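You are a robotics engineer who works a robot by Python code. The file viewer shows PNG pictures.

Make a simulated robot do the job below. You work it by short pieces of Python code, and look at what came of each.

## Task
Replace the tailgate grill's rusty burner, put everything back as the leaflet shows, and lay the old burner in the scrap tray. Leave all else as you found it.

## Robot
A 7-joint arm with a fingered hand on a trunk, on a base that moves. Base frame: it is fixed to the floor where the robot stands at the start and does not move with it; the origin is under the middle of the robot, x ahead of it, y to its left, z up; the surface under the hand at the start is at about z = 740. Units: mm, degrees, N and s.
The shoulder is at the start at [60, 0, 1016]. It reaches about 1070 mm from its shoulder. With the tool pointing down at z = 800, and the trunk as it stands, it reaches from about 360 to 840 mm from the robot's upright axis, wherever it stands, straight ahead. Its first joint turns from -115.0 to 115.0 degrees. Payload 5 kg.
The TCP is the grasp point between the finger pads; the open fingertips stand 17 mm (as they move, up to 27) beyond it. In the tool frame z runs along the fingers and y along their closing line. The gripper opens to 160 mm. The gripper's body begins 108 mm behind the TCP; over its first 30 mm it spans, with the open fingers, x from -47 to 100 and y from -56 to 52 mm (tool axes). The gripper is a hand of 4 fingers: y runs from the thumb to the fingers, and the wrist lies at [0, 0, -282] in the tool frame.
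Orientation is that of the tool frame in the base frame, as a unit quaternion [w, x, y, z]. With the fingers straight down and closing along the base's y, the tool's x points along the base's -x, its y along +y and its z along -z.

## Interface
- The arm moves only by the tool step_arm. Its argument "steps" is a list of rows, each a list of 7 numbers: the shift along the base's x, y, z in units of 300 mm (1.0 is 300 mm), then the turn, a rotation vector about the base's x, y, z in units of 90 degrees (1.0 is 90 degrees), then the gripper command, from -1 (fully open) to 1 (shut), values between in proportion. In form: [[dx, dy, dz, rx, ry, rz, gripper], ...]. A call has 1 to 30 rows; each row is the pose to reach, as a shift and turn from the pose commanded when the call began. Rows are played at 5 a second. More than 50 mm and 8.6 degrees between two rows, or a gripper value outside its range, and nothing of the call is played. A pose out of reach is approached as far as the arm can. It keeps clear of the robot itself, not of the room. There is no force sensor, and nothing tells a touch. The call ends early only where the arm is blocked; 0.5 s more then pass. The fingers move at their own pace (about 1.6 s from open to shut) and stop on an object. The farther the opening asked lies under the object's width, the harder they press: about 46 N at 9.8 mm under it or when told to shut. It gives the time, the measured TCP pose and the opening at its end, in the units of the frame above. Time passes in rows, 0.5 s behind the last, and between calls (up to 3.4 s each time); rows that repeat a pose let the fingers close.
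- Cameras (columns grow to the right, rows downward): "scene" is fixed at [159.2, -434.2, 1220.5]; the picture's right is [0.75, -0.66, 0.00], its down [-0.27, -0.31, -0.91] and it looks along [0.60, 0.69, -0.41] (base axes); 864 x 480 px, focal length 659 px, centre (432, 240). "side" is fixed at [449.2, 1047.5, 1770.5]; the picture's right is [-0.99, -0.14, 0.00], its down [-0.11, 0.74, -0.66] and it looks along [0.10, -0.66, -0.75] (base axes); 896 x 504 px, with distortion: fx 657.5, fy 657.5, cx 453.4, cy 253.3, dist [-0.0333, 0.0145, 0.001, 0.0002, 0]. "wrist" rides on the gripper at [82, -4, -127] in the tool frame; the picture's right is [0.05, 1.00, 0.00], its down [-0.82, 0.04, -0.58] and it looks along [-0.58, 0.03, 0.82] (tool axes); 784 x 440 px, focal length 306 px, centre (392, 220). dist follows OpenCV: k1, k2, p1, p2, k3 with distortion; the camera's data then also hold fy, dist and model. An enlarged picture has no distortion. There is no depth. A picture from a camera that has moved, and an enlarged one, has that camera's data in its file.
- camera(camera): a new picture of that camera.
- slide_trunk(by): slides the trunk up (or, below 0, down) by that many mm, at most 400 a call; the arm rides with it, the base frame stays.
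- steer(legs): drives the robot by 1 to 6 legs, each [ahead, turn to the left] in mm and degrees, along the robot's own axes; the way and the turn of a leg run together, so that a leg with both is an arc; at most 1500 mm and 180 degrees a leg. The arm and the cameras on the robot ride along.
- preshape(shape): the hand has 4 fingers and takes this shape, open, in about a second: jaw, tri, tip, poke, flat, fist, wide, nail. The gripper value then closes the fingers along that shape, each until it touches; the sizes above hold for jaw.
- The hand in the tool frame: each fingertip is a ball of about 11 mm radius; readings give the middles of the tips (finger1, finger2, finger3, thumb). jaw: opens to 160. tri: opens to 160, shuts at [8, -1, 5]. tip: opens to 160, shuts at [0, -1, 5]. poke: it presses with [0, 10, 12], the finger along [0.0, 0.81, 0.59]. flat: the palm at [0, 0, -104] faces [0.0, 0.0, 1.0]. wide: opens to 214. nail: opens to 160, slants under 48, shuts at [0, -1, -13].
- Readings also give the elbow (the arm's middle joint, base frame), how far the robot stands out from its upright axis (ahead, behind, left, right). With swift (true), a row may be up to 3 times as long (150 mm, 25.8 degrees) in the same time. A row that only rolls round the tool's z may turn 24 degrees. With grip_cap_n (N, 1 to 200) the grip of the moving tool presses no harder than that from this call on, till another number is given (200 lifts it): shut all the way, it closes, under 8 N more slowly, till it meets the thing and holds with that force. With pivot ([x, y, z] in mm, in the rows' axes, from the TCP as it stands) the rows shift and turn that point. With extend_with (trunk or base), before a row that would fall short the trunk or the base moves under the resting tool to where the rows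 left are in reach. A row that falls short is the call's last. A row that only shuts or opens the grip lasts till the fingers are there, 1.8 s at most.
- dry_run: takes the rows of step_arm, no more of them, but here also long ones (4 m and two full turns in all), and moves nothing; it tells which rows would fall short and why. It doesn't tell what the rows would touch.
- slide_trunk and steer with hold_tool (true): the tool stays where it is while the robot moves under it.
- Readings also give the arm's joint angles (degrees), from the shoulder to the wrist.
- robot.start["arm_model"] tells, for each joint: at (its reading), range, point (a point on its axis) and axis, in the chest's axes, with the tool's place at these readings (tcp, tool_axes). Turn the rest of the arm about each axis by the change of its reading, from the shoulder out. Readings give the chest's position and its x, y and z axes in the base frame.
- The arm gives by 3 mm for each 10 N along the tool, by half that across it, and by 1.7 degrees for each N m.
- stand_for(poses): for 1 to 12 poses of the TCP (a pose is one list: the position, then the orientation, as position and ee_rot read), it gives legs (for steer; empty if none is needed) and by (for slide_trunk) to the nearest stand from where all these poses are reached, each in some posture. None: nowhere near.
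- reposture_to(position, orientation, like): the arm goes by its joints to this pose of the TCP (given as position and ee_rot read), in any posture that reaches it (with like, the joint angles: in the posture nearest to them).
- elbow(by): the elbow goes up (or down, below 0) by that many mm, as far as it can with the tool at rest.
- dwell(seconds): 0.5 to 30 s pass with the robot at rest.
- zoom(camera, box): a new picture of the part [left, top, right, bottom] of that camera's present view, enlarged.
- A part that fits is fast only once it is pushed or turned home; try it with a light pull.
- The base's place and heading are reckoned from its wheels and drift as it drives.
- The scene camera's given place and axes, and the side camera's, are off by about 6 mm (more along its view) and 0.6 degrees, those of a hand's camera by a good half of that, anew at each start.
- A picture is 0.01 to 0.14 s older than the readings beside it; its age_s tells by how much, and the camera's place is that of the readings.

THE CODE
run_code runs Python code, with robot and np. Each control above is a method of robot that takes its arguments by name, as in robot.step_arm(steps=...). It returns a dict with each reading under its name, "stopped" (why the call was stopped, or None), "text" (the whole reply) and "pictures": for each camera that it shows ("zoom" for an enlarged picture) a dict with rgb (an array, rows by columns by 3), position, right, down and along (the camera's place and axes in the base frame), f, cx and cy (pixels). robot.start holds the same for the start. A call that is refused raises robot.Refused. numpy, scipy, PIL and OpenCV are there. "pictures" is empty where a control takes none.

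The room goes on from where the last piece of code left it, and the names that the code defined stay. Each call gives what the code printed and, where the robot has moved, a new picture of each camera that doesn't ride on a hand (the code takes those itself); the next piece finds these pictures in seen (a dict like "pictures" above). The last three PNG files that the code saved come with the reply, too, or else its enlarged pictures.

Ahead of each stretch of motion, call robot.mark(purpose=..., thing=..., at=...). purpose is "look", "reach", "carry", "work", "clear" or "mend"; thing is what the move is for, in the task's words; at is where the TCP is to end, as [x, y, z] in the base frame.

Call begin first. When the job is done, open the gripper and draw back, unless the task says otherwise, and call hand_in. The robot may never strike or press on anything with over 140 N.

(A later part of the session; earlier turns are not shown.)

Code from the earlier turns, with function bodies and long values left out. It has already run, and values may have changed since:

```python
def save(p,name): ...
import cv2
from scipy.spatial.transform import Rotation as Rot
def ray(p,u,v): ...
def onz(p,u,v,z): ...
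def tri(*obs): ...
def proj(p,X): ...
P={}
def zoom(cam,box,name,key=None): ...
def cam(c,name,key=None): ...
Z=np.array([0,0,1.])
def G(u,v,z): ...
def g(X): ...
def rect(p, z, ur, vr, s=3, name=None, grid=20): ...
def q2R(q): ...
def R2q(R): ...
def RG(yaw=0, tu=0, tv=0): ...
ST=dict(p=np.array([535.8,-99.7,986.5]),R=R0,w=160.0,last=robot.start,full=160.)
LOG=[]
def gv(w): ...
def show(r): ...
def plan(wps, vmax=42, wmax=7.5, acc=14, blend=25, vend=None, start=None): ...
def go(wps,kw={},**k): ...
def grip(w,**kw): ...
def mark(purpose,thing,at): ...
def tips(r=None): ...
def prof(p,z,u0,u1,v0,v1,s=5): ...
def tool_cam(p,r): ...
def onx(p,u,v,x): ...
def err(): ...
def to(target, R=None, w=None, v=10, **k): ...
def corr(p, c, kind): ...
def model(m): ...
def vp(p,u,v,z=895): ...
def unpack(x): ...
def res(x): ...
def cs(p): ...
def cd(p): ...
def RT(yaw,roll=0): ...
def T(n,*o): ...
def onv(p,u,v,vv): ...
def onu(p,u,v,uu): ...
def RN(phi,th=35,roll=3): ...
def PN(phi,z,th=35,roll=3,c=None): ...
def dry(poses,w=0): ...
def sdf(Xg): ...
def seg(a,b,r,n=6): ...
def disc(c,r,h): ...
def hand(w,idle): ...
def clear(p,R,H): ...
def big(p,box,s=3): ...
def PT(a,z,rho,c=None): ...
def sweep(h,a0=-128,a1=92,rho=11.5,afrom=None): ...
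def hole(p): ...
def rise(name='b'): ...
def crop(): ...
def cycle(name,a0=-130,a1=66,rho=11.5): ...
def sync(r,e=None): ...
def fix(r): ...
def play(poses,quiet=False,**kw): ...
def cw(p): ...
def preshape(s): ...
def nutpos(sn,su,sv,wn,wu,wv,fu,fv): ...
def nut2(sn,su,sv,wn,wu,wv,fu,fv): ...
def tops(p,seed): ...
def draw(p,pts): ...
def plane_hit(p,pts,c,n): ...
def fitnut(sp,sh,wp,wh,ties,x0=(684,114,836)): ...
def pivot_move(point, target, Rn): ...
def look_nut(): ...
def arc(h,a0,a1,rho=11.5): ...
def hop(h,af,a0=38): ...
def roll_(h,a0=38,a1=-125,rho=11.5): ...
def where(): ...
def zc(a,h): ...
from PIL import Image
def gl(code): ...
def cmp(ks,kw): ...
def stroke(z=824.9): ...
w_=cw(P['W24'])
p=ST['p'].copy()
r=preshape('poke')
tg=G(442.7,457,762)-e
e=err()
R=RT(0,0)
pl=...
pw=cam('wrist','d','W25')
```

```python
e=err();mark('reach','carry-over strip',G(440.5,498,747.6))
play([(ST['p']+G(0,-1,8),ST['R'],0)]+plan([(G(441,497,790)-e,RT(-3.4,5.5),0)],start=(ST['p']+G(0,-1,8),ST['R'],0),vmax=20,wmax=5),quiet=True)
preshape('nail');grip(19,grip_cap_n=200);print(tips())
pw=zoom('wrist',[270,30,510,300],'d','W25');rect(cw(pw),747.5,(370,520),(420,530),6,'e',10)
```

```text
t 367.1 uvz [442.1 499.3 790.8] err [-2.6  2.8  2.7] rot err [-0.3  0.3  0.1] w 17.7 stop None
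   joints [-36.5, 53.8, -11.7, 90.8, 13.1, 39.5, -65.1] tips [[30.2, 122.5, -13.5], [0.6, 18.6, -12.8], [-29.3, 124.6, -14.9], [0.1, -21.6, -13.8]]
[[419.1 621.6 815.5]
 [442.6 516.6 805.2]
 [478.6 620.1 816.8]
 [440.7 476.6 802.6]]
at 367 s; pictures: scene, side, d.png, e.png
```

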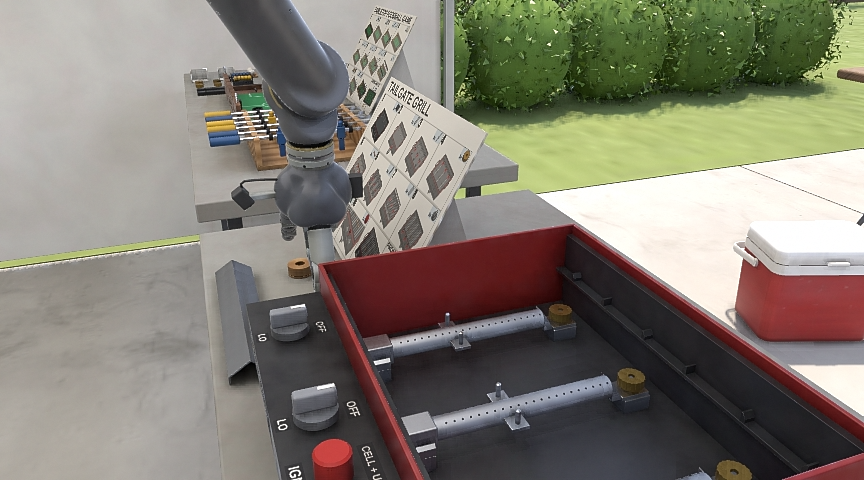

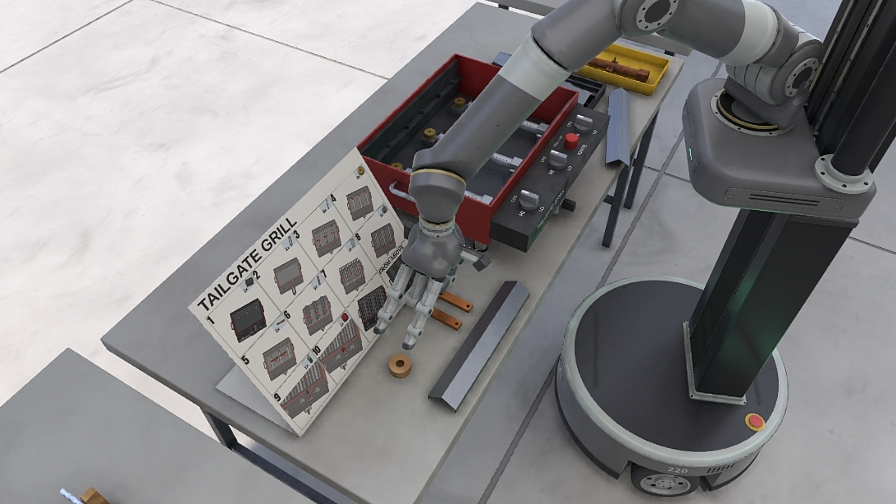

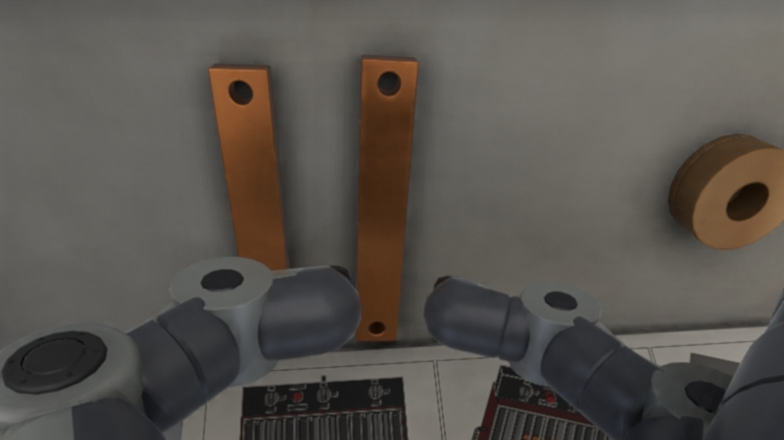

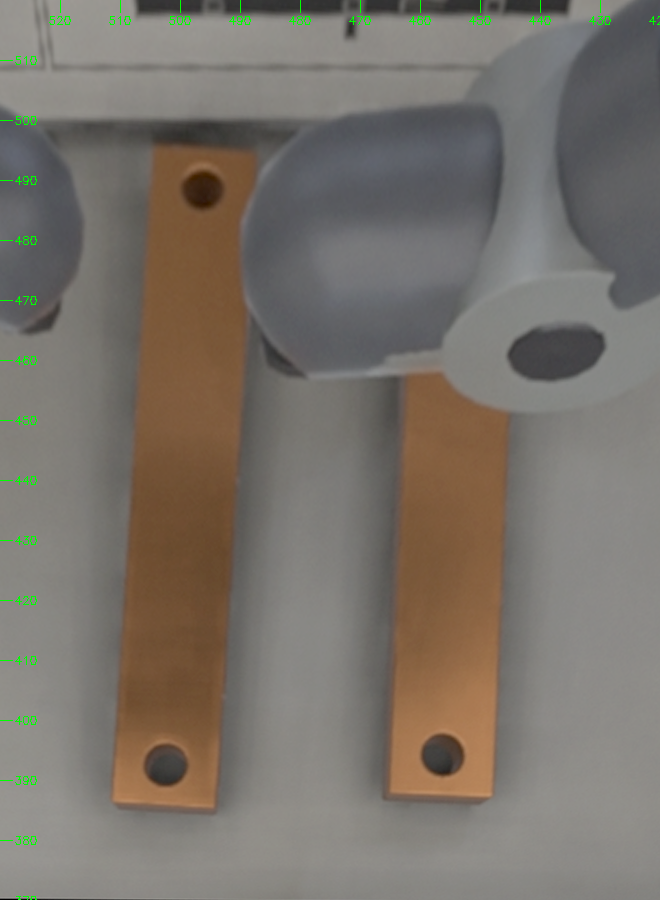

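```python
sd=robot.zoom(camera='side',box=[380,350,420,382])['pictures']['zoom'];save(sd,'a.png')
X=T('ring',(cw(P['W25']),747,202),(cd(seen['side']),399.5,363.5))
e=err();R=RT(-3.6,7);tg=G(440.6,500.3,747.3)
mark('reach','carry-over strip',tg)
play(plan([(tg+Z*10-e,R,19,14),(tg-e,R,19,7)],vmax=14));print(tips())
pw=zoom('wrist',[290,60,490,330],'d','W26')
```

```text
ring [435.4 634.4 755. ] [1.0, 1.0]
t 368.4 uvz [441.9 500.  749. ] err [-1.3  2.5  4.4] rot err [ 0.   0.3 -0.3] w 19.0 stop None
   joints [-34.0, 58.0, -8.7, 90.2, 16.1, 33.4, -65.3] tips [[29.8, 125.2, -15.6], [-0.8, 20.2, -11.9], [-29.3, 124.6, -14.9], [0.1, -21.6, -13.8]]
[[420.7 624.1 779.9]
 [444.1 518.5 763.3]
 [479.6 619.5 778.8]
 [440.3 476.9 760.1]]
at 368 s; pictures: scene, side, a.png, d.png
```

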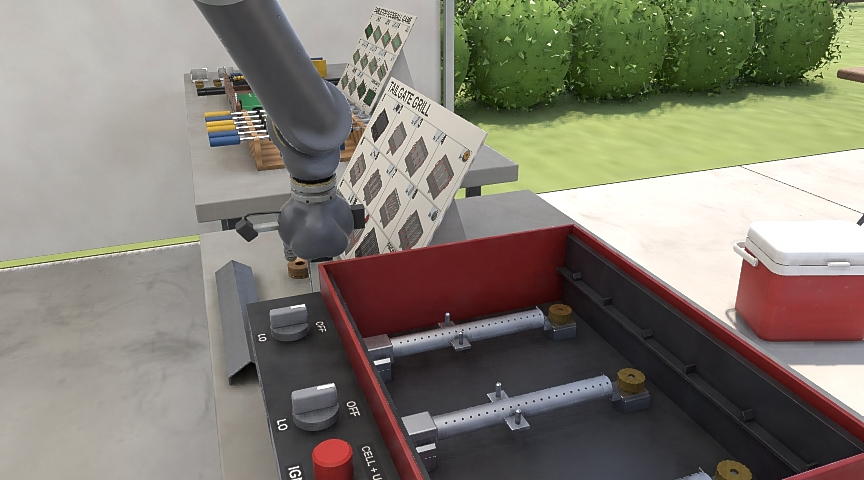

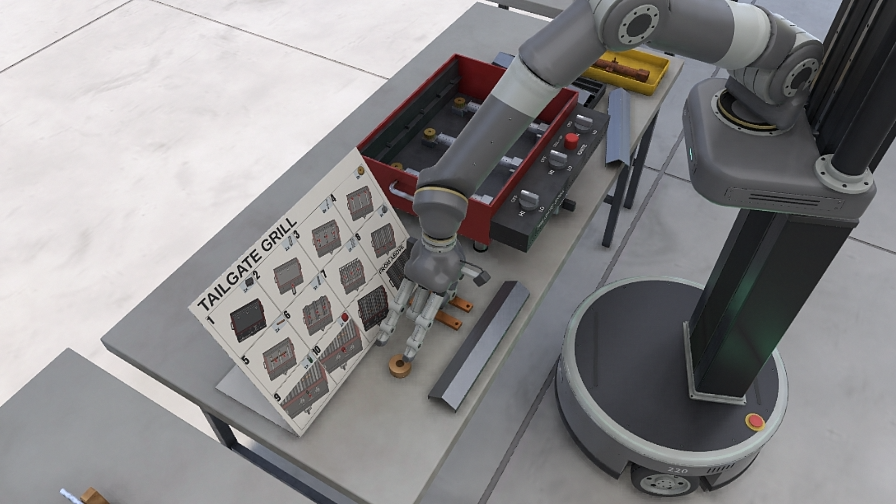

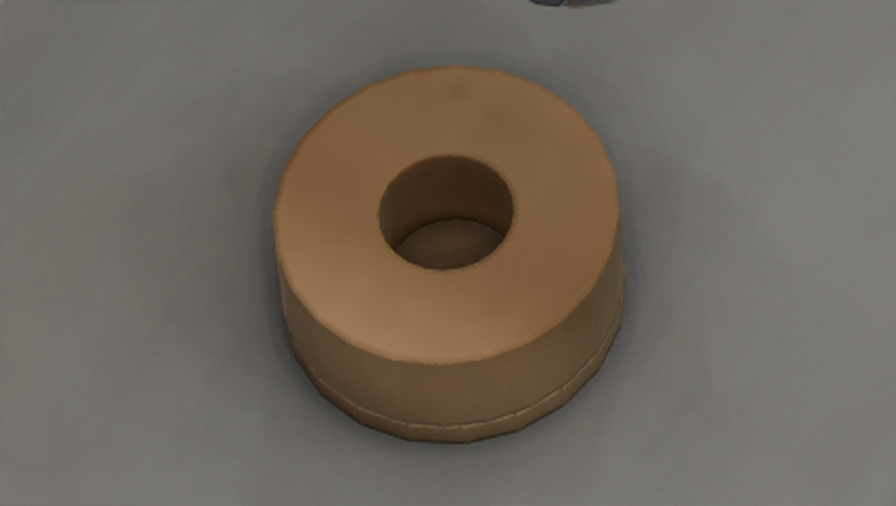

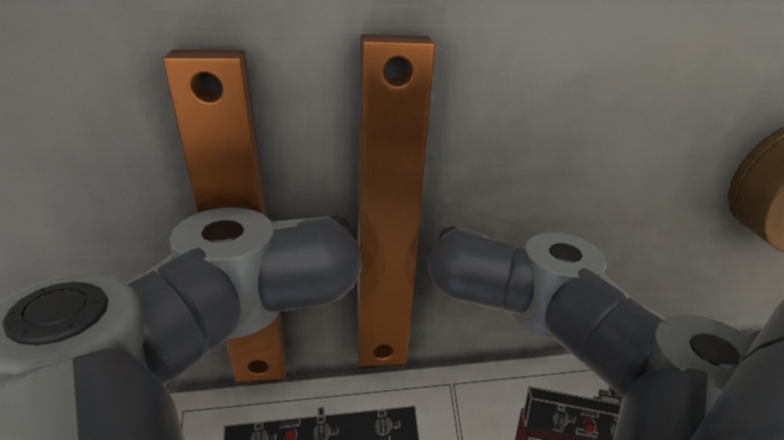

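```python
p=ST['p']+G(-0.8,-0.5,-3.3);R=ST['R']
play([(p,R,19),(p,R,0)],grip_cap_n=15);print(tips())
mark('carry','carry-over strip',G(548,183,828))
play([(p+Z*d,R,0) for d in (6,14,24)])
pw=zoom('wrist',[290,60,490,330],'d','W26');zoom('side',[380,260,500,390],'a')
```

```text
t 369.9 uvz [441.5 499.7 746.1] err [-0.9  2.7  4.8] rot err [-0.2  0.3 -0.2] w 0.1 stop None
   joints [-34.1, 58.2, -8.8, 90.1, 16.0, 33.4, -65.1] tips [[30.4, 122.4, -11.9], [-0.3, 5.4, -12.8], [-30.0, 122.9, -12.9], [-0.2, -13.0, -15.9]]
[[419.3 621.6 772.5]
 [442.1 503.5 759.4]
 [479.6 618.  773.2]
 [440.8 484.9 760.4]]
t 371.0 uvz [439.9 497.5 767.7] err [-2.5  0.6  2.4] rot err [ 0.1  0.3 -0.3] w 0.1 stop None
   joints [-34.1, 55.5, -8.8, 91.8, 15.3, 34.3, -65.1] tips [[30.9, 98.5, 3.5], [-0.3, 5.4, -12.8], [-30.5, 102.6, 2.0], [0.1, -12.4, -14.5]]
at 371 s; pictures: scene, side, d.png, a.png
```

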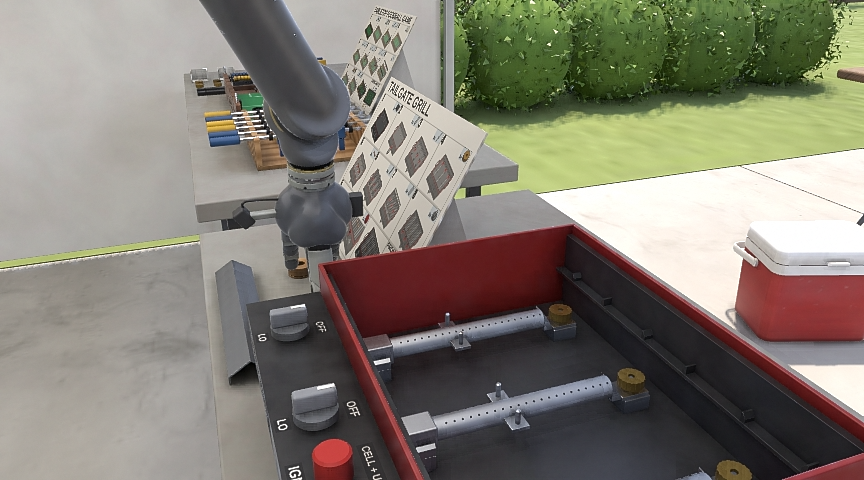

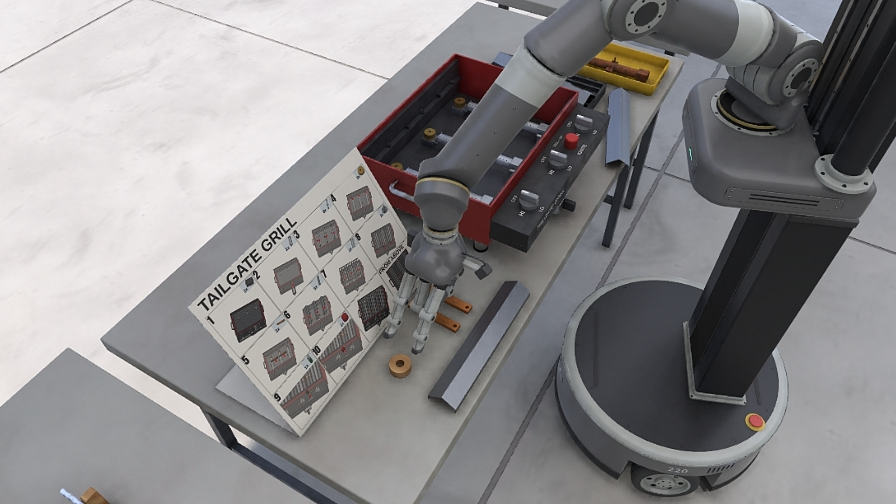

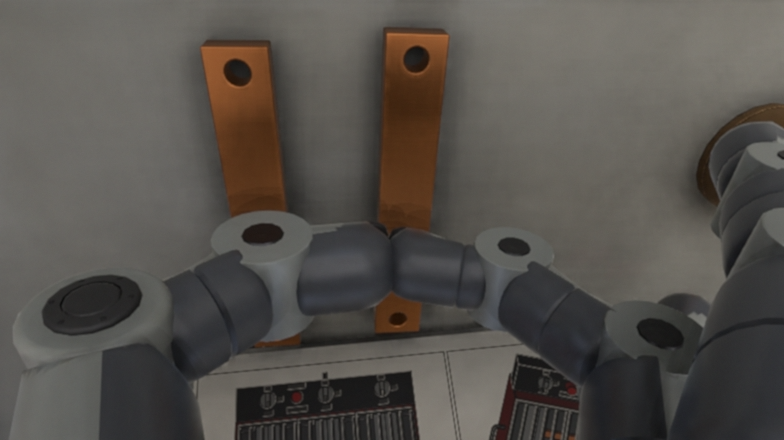

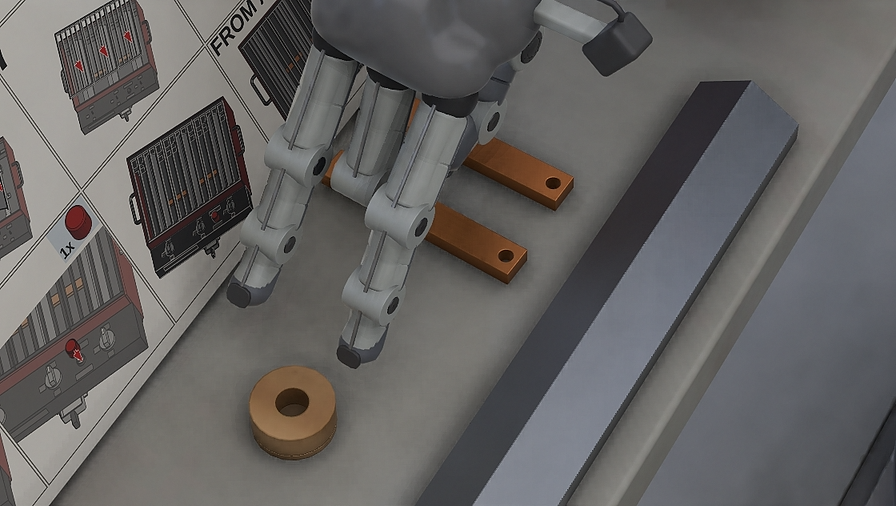

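```python
for r in LOG:
    x=g(r['position'])
    if r['t']<200 and ((abs(x[0]-548)<6 and x[2]<840) or (abs(x[0]-440)<6 and x[2]<752)):
        e_=(q2R(r['ee_rot'])).apply([0,1,0])[2]
        print(r['t'],x.round(1),'roll',np.degrees(e_).round(1),'w',r['gripper_width'],r['fingertips'][1],r['fingertips'][3],tips(r)[[1,3],2].round(1))
w_=cw(P['W26'])
for z in (747.5,745,743):
    X=np.array([g(onz(w_,*a,z)) for a in ((416,59),(398,319))]);print(z,X.round(1).tolist(),X.mean(0).round(1),np.linalg.norm(X[0]-X[1]))
```

```text
104.8 [545.5 181.9 828.3] roll 1.5 w 17.8 [-0.3, 18.9, -11.6] [-0.2, -21.5, -13.5] [840.4 841.2]
105.9 [548.4 182.7 829.2] roll 1.6 w 11.1 [-0.7, 15.8, -11.9] [0.3, -18.5, -13.1] [841.5 841.8]
113.1 [440.4 470.4 748.2] roll 5.5 w 8.6 [0.0, 15.3, -11.6] [0.3, -18.5, -13.1] [761.2 759.5]
114.4 [440.4 470.5 748.7] roll 5.5 w 18.8 [-0.3, 19.5, -11.1] [-0.1, -23.4, -14.4] [761.6 760.8]
120.4 [549.7  45.7 824.7] roll 1.3 w 19.0 [-0.3, 19.5, -11.1] [0.0, -22.8, -14.1] [836.2 838.3]
121.5 [549.9  45.8 825.2] roll 1.3 w 12.7 [0.2, 15.7, -13.0] [0.0, -18.9, -15.0] [838.6 839.8]
128.4 [439.5 429.9 747.6] roll 5.9 w 8.2 [-0.6, 14.9, -10.1] [-0.6, -19.3, -13.8] [759.2 759.3]
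129.7 [439.5 430.  747.9] roll 6.1 w 18.8 [-0.8, 19.5, -11.3] [0.0, -23.2, -14.8] [761.2 760.2]
747.5 [[392.7, 507.3, 747.5], [488.6, 501.3, 747.5]] [440.6 504.3 747.5] 96.09807220473282
745 [[393.3, 507.7, 745.0], [490.9, 501.6, 745.0]] [442.1 504.6 745. ] 97.76245915899425
743 [[393.8, 508.0, 743.0], [492.7, 501.8, 743.0]] [443.2 504.9 743. ] 99.09396872240312
at 371 s; pictures: none, as the robot has not moved
```

```python
e=err();R=RT(-3.6,5.5);tg=G(441.8,505,741.5)
mark('mend','carry-over strip',tg)
p=ST['p'].copy()
play([(p,ST['R'],21)],grip_cap_n=200,quiet=True)
play([(tg+Z*20-e,R,21),(tg+Z*11-e,R,21),(tg+Z*4-e,R,21),(tg-e,R,21)]);print(tips())
pw=zoom('wrist',[290,60,490,330],'d','W26');zoom('side',[380,260,500,390],'a')
```

```text
t 373.3 uvz [441.5 507.3 745.5] err [-2.8  2.9  6.4] rot err [-0.6  0.3  0. ] w 20.6 stop None
   joints [-36.0, 59.7, -10.3, 86.9, 13.4, 37.0, -63.3] tips [[30.0, 125.4, -15.1], [-0.2, 20.9, -12.3], [-29.9, 123.5, -14.5], [0.8, -23.0, -15.0]]
[[419.4 632.6 771.3]
 [443.  527.  759.5]
 [479.  627.  770.3]
 [439.3 483.2 758.5]]
at 373 s; pictures: scene, side, d.png, a.png
```

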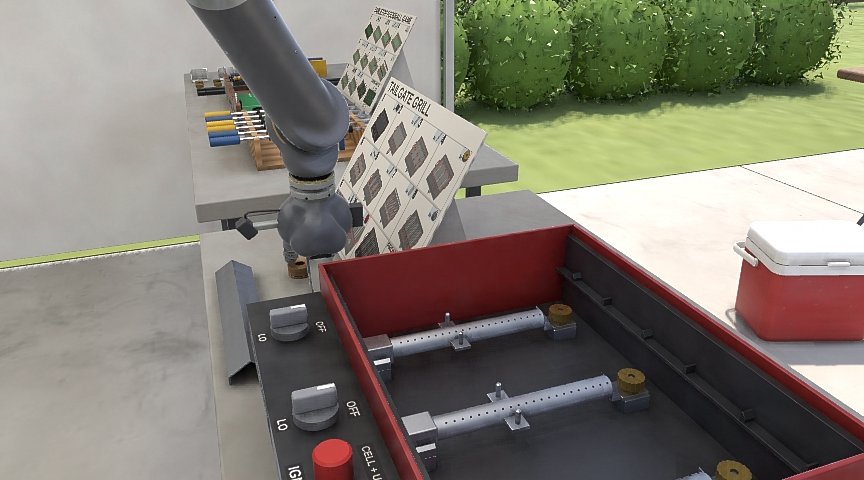

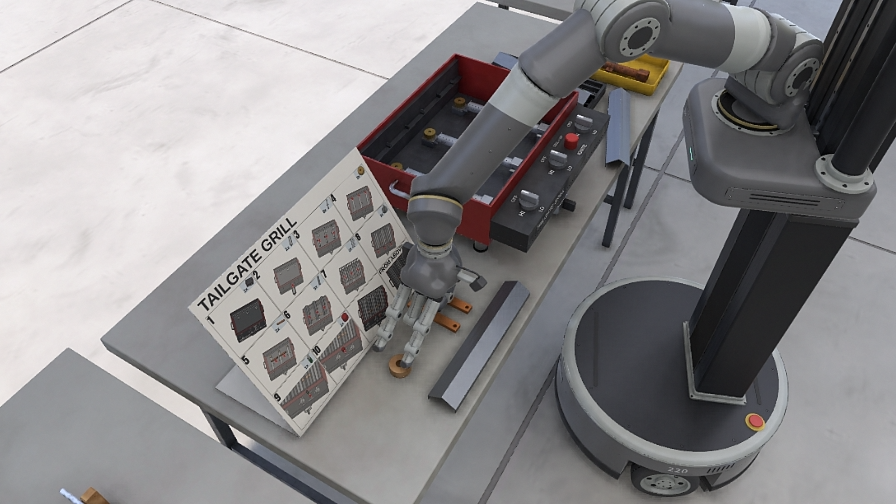

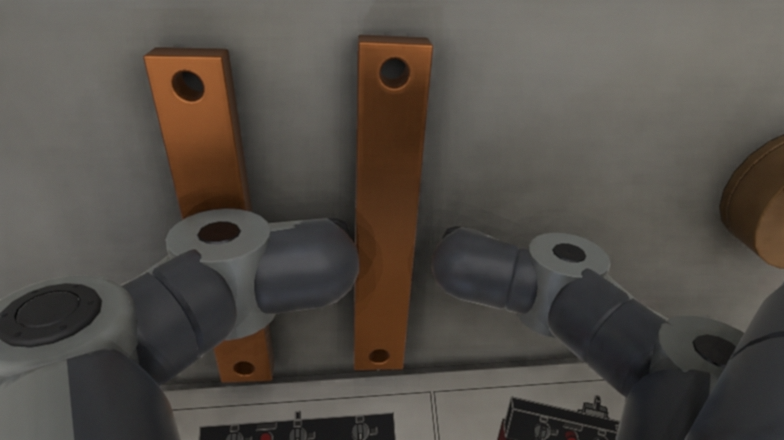

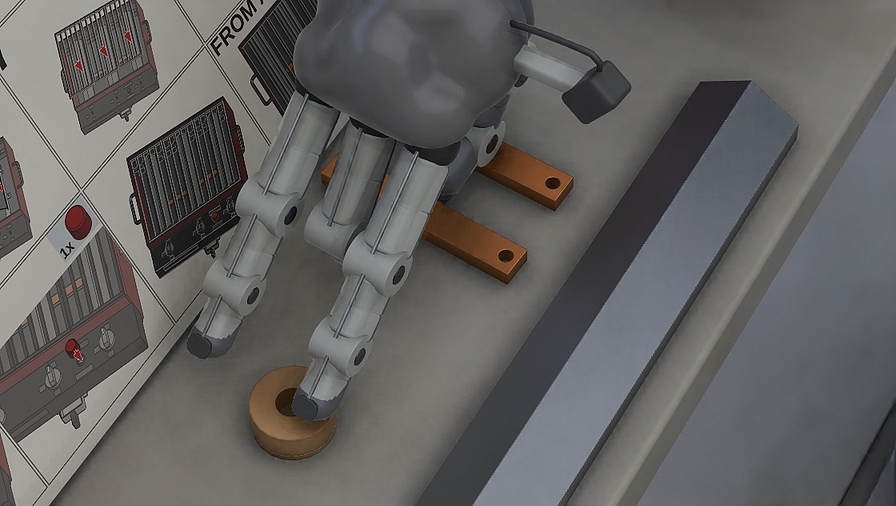

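```python
w_=cw(P['W26'])
for n_,q in (('R',((188,85),(243,368))),('L',((394,72),(379,355)))):
  for z in (747.5,745):
    X=np.array([g(onz(w_,*a,z)) for a in q]);d_=X[1]-X[0];print(n_,z,X.mean(0).round(1),np.linalg.norm(d_).round(1),np.degrees(np.arctan2(d_[1],d_[0])).round(1))
X=np.array([g(onz(w_,*a,745.5)) for a in ((188,85),(243,368))]);c_=X.mean(0);d_=X[1]-X[0];yw=np.degrees(np.arctan2(d_[1],d_[0]))
e=G(-2.5,1.5,2.2);R=RT(yw,5);tg=G(c_[0],c_[1]+1,742)
mark('reach','carry-over strip',tg)
play(plan([(ST['p']+Z*22,ST['R'],21,14),(tg+Z*19-e,R,21,22),(tg-e,R,21,8)],vmax=22,blend=8));print(tips())
pw=zoom('wrist',[290,60,490,330],'d','W27')
```

```text
R 747.5 [441.3 457.  747.5] 96.1 -2.6
R 745 [442.9 456.2 745. ] 98.1 -2.6
L 747.5 [439.5 505.  747.5] 95.9 -3.6
L 745 [441.1 505.2 745. ] 97.8 -3.6
t 375.1 uvz [442.  456.6 742.9] err [-3.1  0.8  3.1] rot err [-0.   0.4 -0.1] w 20.6 stop None
   joints [-31.9, 56.4, -8.6, 95.2, 15.7, 31.3, -67.8] tips [[30.0, 125.4, -15.1], [-0.2, 20.9, -12.3], [-29.9, 123.5, -14.5], [-0.3, -23.5, -13.2]]
[[418.1 581.5 769. ]
 [443.3 476.3 757. ]
 [477.9 576.8 767.8]
 [441.2 432.1 754. ]]
at 375 s; pictures: scene, side, d.png
```

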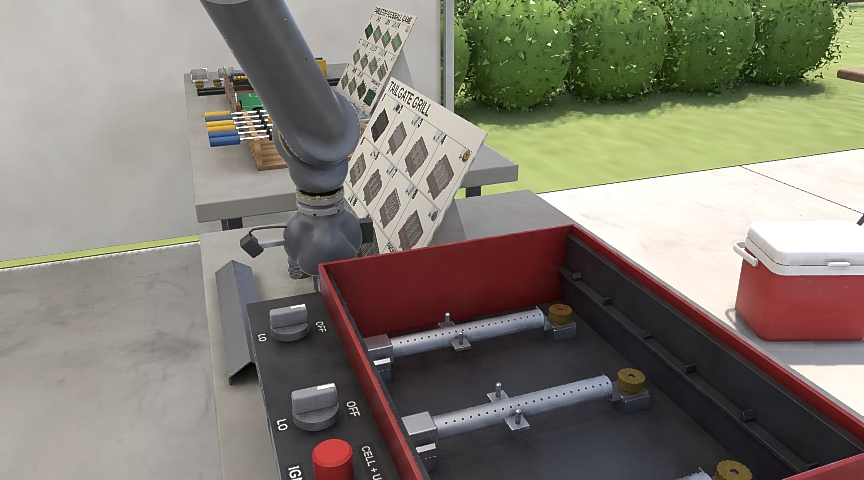

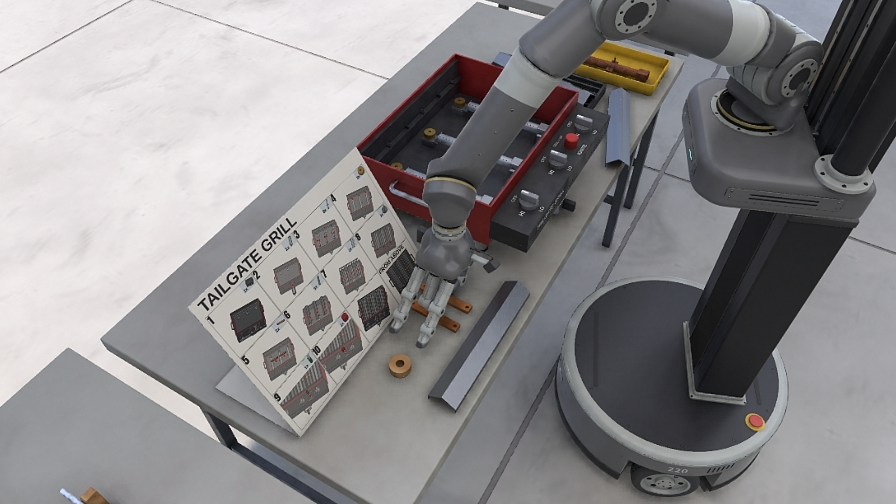

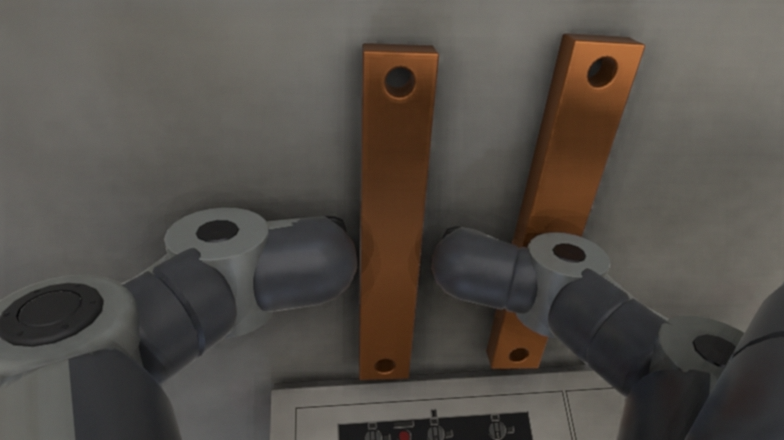

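```python
p=ST['p']+G(0,0,-1.8);R=ST['R']
r=play([(p,R,21),(p,R,0)],grip_cap_n=15);print(tips())
if r['gripper_width']>5:
    mark('carry','carry-over strip',G(548,44,828))
    play([(p+Z*d,R,0) for d in (6,14,24)])
pw=zoom('wrist',[290,60,490,330],'d','W27')
```

```text
t 376.4 uvz [442.5 457.8 741.7] err [-2.6  1.9  3.7] rot err [-0.   0.2 -0.1] w 12.0 stop None
   joints [-31.9, 56.6, -8.6, 95.0, 15.8, 31.2, -67.8] tips [[30.7, 118.3, -9.7], [-0.1, 15.9, -11.2], [-30.2, 119.9, -11.1], [-0.2, -19.4, -13.3]]
[[417.6 576.1 761.8]
 [443.4 472.6 754.2]
 [478.5 574.7 763.1]
 [441.8 437.3 753.3]]
t 377.5 uvz [442.5 456.7 763.6] err [-2.6  0.9  1.6] rot err [-0.   0.2 -0.1] w 9.3 stop None
   joints [-32.3, 53.9, -9.1, 96.1, 14.6, 33.1, -67.6] tips [[30.0, 107.1, -1.8], [-0.1, 16.0, -10.9], [-30.2, 110.5, -2.9], [0.3, -18.4, -13.9]]
at 377 s; pictures: scene, side, d.png
```

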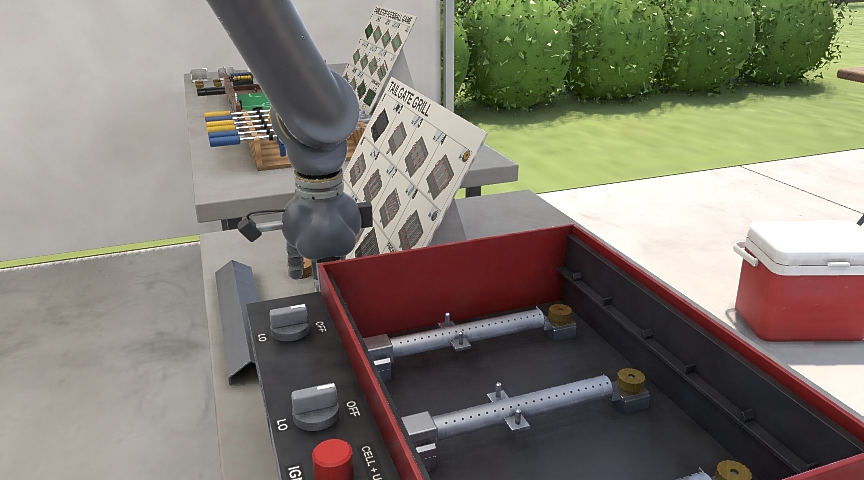

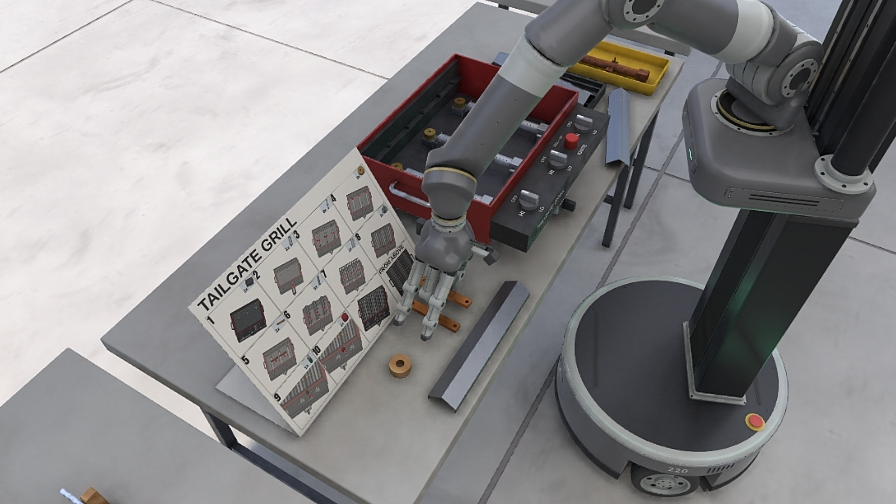

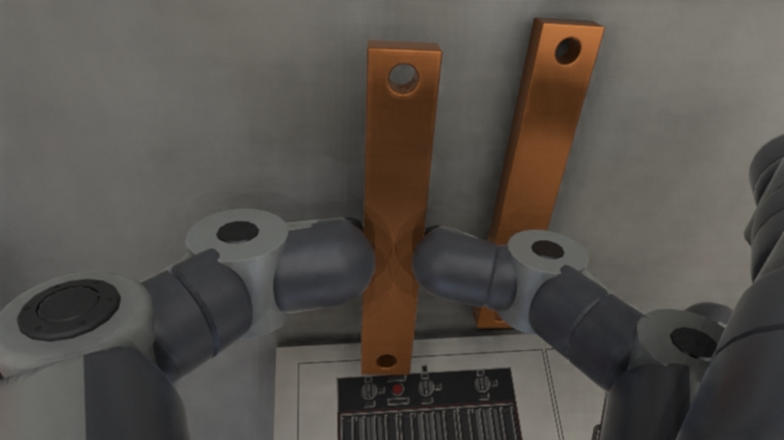

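```python
for n_,k_,q in (('L r','s17',(246,193)),('L l','s17',(163,81)),('M l','s18',(307,105)),('M r','s18',(466,317))): print(n_,g(onz(cs(P[k_]),*q,833.8)).round(2))
e=G(-2,1,2);R=RT(-90,5)
wps=[(G(440,455,935),RT(-4,5),0,30),(G(550,44,945)-e,R,0,38),(G(549.5,44.3,848)-e,R,0,24)]
play(plan(wps,vmax=38,acc=10,blend=35))
zoom('wrist',[290,60,490,330],'d','W28');zoom('scene',[480,360,696,480],'a','s19');zoom('side',[470,70,570,150],'b','d13')
```

```text
L r [549.7 233.9 833.8]
L l [550.  276.3 833.8]
M l [548.7 136.8 833.8]
M r [548.6  94.6 833.8]
t 382.7 uvz [550.9  47.  850.2] err [-0.6  3.7  4.2] rot err [0.1 0.1 0.1] w 8.2 stop None
   joints [-9.7, 40.4, -33.0, 116.6, 35.1, 34.8, -42.6] tips [[31.1, 94.8, 3.8], [-0.1, 16.0, -10.9], [-30.1, 94.8, 4.8], [0.3, -18.3, -13.2]]
at 383 s; pictures: scene, side, d.png, a.png, b.png
```

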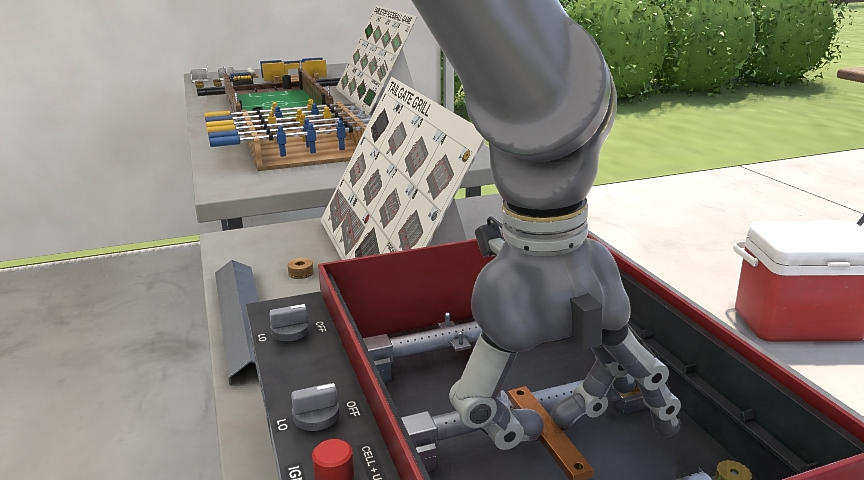

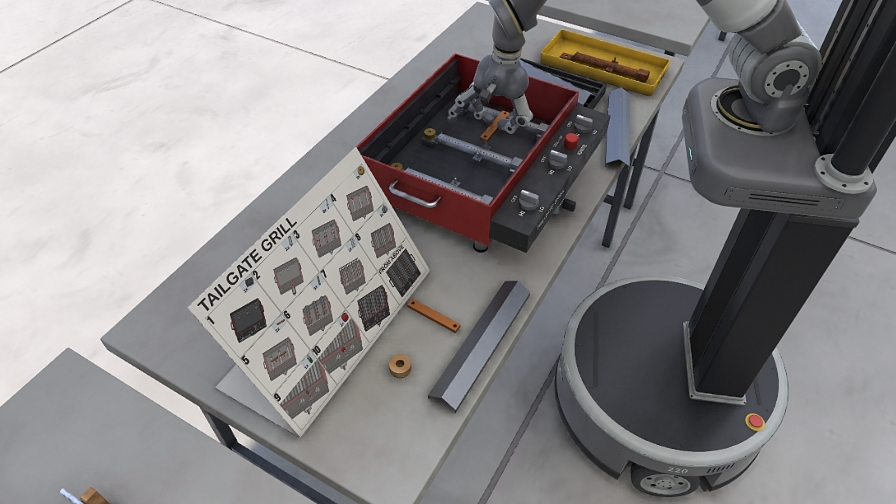

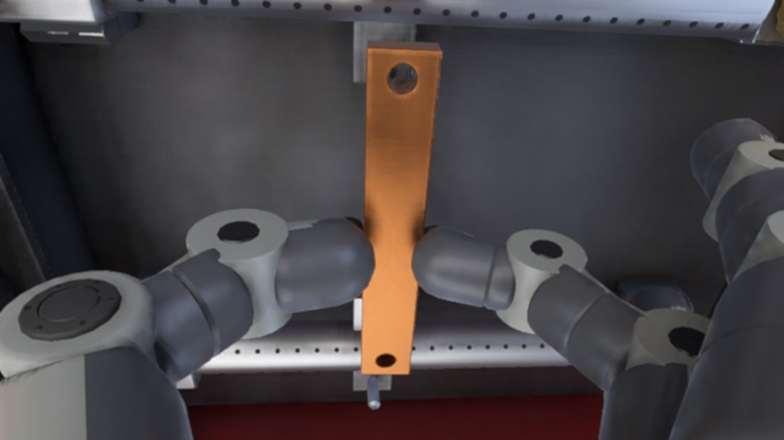

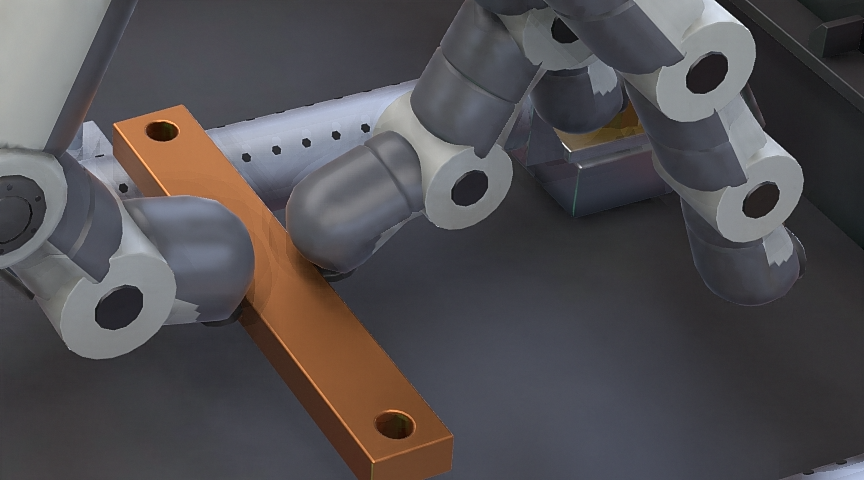

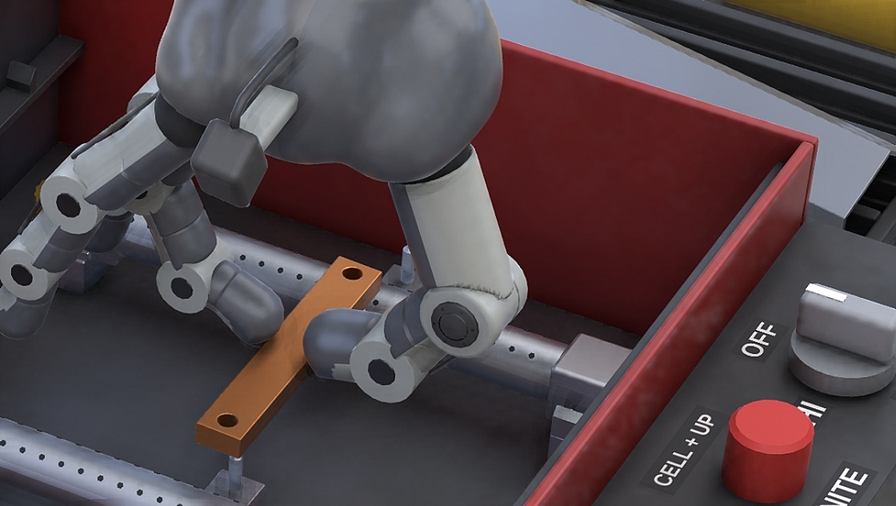

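```python
s_=cs(P['s19']);d_=cd(P['d13'])
hL=T('hole L',(s_,162,130),(d_,227,420));hR=T('hole R',(s_,395,424),(d_,352,273));print(np.linalg.norm(hL-hR))
T('M r',(cs(P['s18']),466,317),(cd(P['d12']),338,220));T('M l',(cs(P['s18']),307,105),(cd(P['d12']),284,282))
# earlier side pictures with the right burner's pins
for k_ in ('d7','d8','d9','d10'):
    p_=cd(P[k_]);print(k_,p_['f'],proj(p_,[G(549.1,-4.9,834),G(549,92.5,834),G(549,231.8,834)]).round(0).tolist())
im=np.hstack([cv2.resize(P['d12']['rgb'][200:340,250:390],(700,700),interpolation=cv2.INTER_CUBIC),cv2.resize(P['d13']['rgb'][230:370,310:450],(700,700),interpolation=cv2.INTER_CUBIC)]);Image.fromarray(im).save('a.png')
print(proj(d_,[G(549.1,-4.9,834),G(549.1,-47,834),G(548.3,93.3,834)]))
```

```text
hole L [550.9  96.5 850.7] [0.0, 0.0]
hole R [550.9  -1.4 851. ] [0.1, 0.1]
97.88072962661614
M r [548.   93.6 834.6] [0.1, 0.1]
M l [548.2 135.7 834.7] [0.1, 0.1]
d7 3887.3 [[601.0, 200.0], [485.0, 338.0], [303.0, 553.0]]
d8 3678.7 [[705.0, -680.0], [595.0, -550.0], [423.0, -346.0]]
d9 3879.8 [[571.0, 289.0], [455.0, 426.0], [274.0, 642.0]]
d10 3891.0 [[601.0, 111.0], [485.0, 248.0], [303.0, 465.0]]
[[358.2 307.3]
 [408.5 247.5]
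 [236.4 455. ]]
at 383 s; pictures: a.png
```

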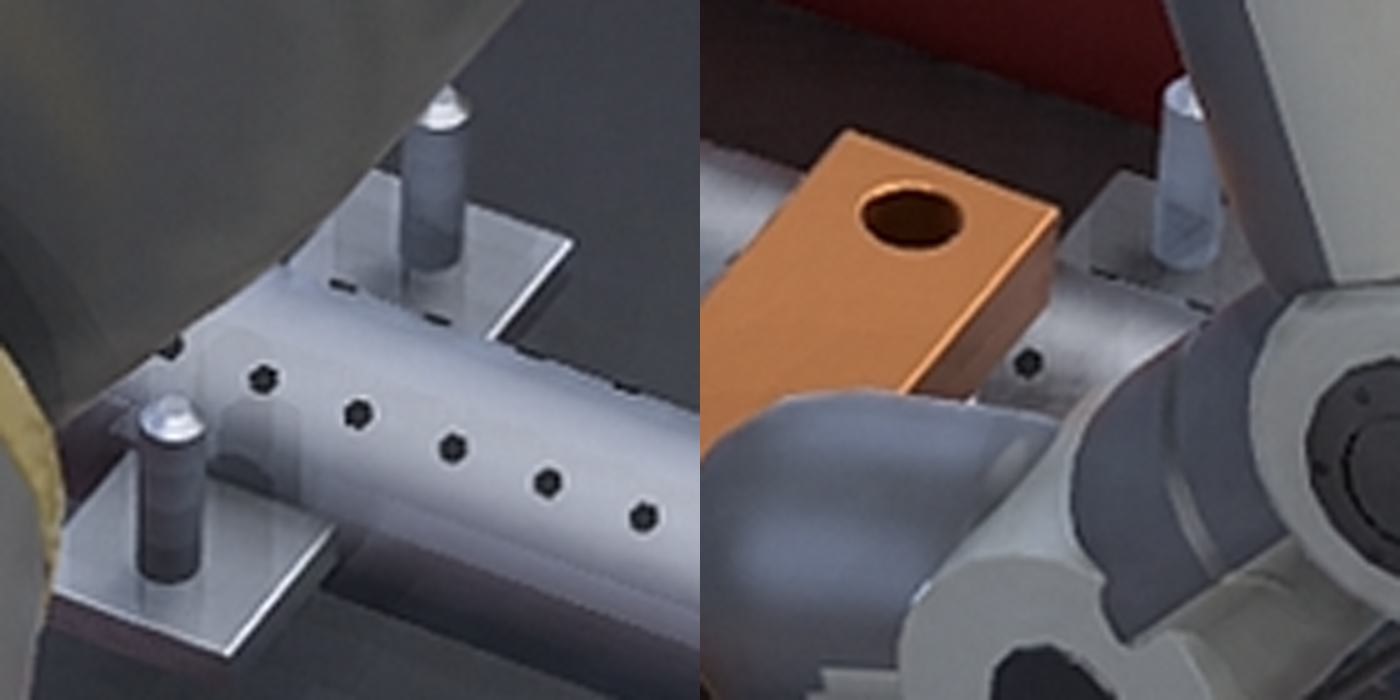

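```python
R=Rot.from_rotvec(Z*np.radians(0.7))*ST['R'];p=ST['p']+G(-2.3,-3.0,0)
play([(p+Z*-3.5,R,0),(p+Z*-7.5,R,0)])
zoom('scene',[480,360,696,480],'a','s19');zoom('side',[470,70,570,150],'b','d13')
def blob(p,u,v,r=22):
    a=p['rgb'].astype(float);u=int(u);v=int(v);s=a[max(0,v-r):v+r,u-r-6:u+r+6];l=s[...,0]
    from scipy import ndimage as ni
    m=l<0.68*np.percentile(l,70);lab,n=ni.label(m);k=lab[min(r,v),r+6]
    if k==0: return u,v
    m=ni.binary_fill_holes(lab==k);ys,xs=np.nonzero(m);return u-r-6+(xs.min()+xs.max())/2+0.5,max(0,v-r)+(ys.min()+ys.max())/2+0.5
def holes(ks,kd,ex):
    s_=cs(P[ks]);d_=cd(P[kd]);o=[]
    for X in ex:
        a=blob(P[ks],*proj(s_,G(*X))[0]);b=blob(P[kd],*proj(d_,G(*X))[0],r=12);print(a,b);o.append(T('hole',(s_,*a),(d_,*b)))
    return o
hh=holes('s19','d13',[(548,93.5,843.3),(549.2,-4.4,843.5)])
```

```text
t 383.5 uvz [547.6  41.  841.9] err [-1.6  0.7  3.4] rot err [ 0.3 -0.1 -0.2] w 8.2 stop None
   joints [-8.0, 40.9, -31.5, 117.1, 36.4, 33.2, -44.3] tips [[31.1, 94.8, 3.8], [-0.1, 16.0, -10.9], [-30.1, 94.8, 4.8], [0.3, -18.3, -13.2]]
(np.float64(154.5), np.float64(176.0)) (np.float64(243.0), np.float64(433.5))
hole [546.9  91.5 842.8] [0.0, 0.0]
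(391, 467) (358, 286)
hole [549.2  -4.3 843.6] [0.2, 0.2]
at 383 s; pictures: scene, side, a.png, b.png
```

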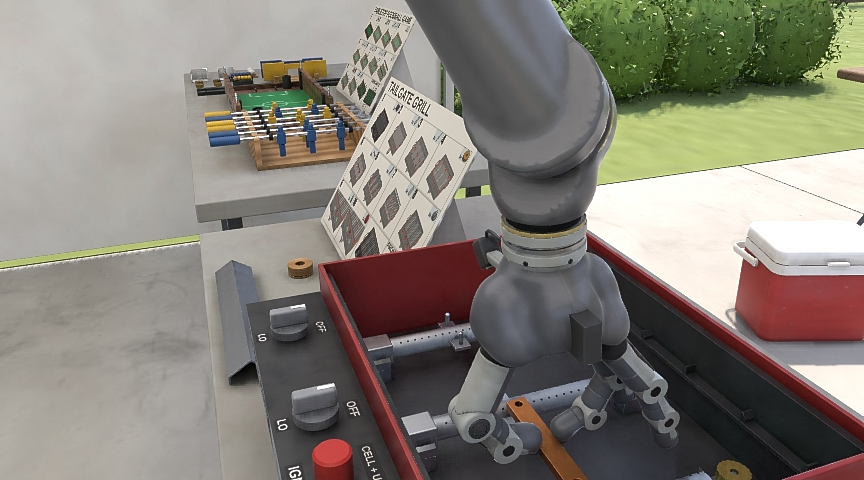

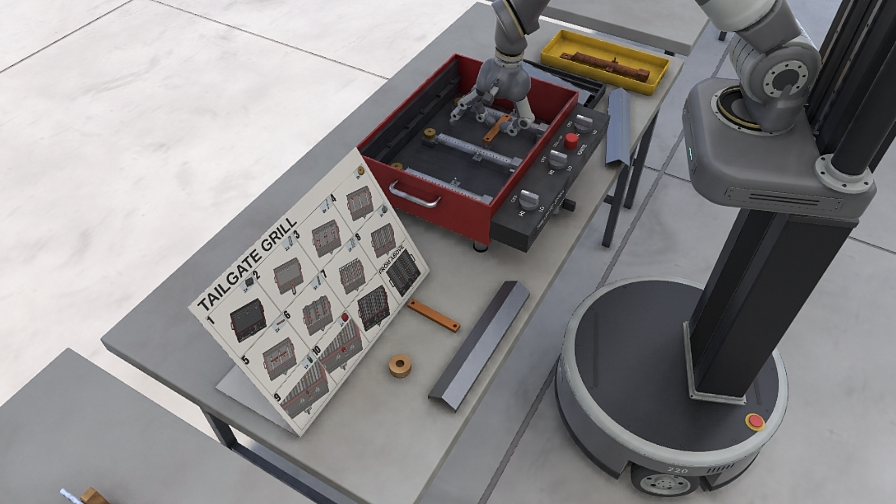

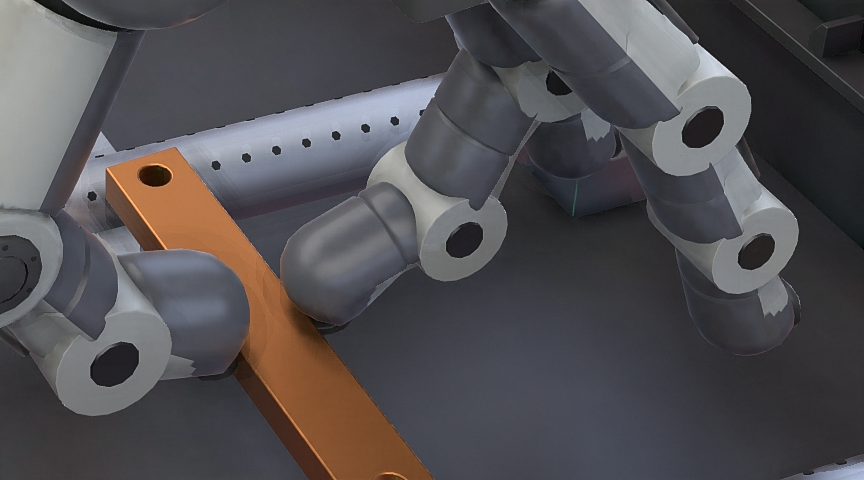

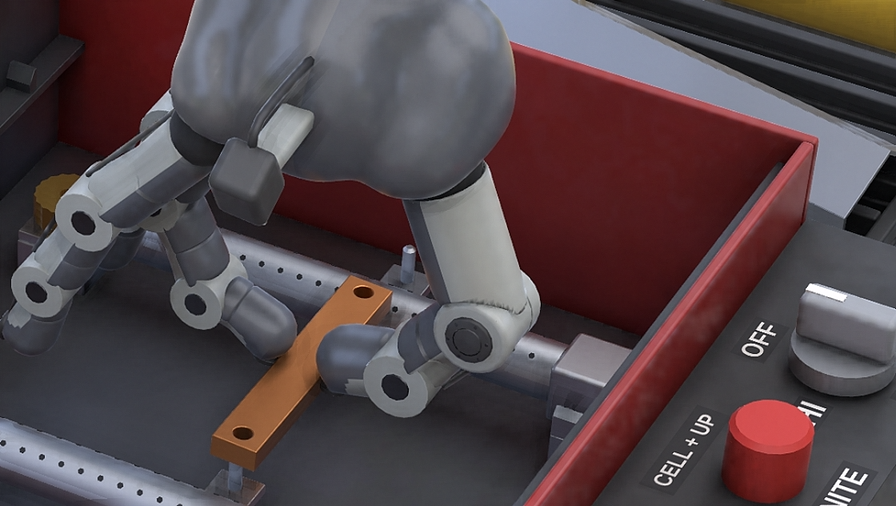

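```python
print(g(onz(cd(P['d13']),363.5,291.5,843)))
p=ST['p']+G(1.1,1.8,0);R=ST['R']
play([(p,R,0),(p+Z*-1.5,R,0),(p+Z*-4,R,0)])
zoom('scene',[480,360,696,480],'a','s19');zoom('side',[470,70,570,150],'b','d13');zoom('wrist',[290,60,490,330],'d','W28')
hh=holes('s19','d13',[(548,93.5,839)]);b_=blob(P['d13'],*proj(cd(P['d13']),G(549,-4.4,839))[0],r=12);print(b_,g(onz(cd(P['d13']),*b_,hh[0][2]+0.2)))
```

```text
[546.6  -3.2 843. ]
t 384.4 uvz [548.7  43.3 837.2] err [-1.6  1.2  2.7] rot err [ 0.1 -0.1 -0.2] w 8.1 stop None
   joints [-7.9, 41.5, -31.0, 116.8, 36.9, 32.8, -44.2] tips [[31.1, 94.8, 3.8], [-0.1, 16.0, -10.9], [-30.1, 94.8, 4.8], [0.3, -18.3, -13.2]]
(np.float64(154.5), np.float64(187.0)) (np.float64(236.5), np.float64(447.0))
hole [548.2  93.6 837.8] [0.1, 0.1]
(358, 296) [549.9  -6.  838. ]
at 384 s; pictures: scene, side, a.png, b.png, d.png
```

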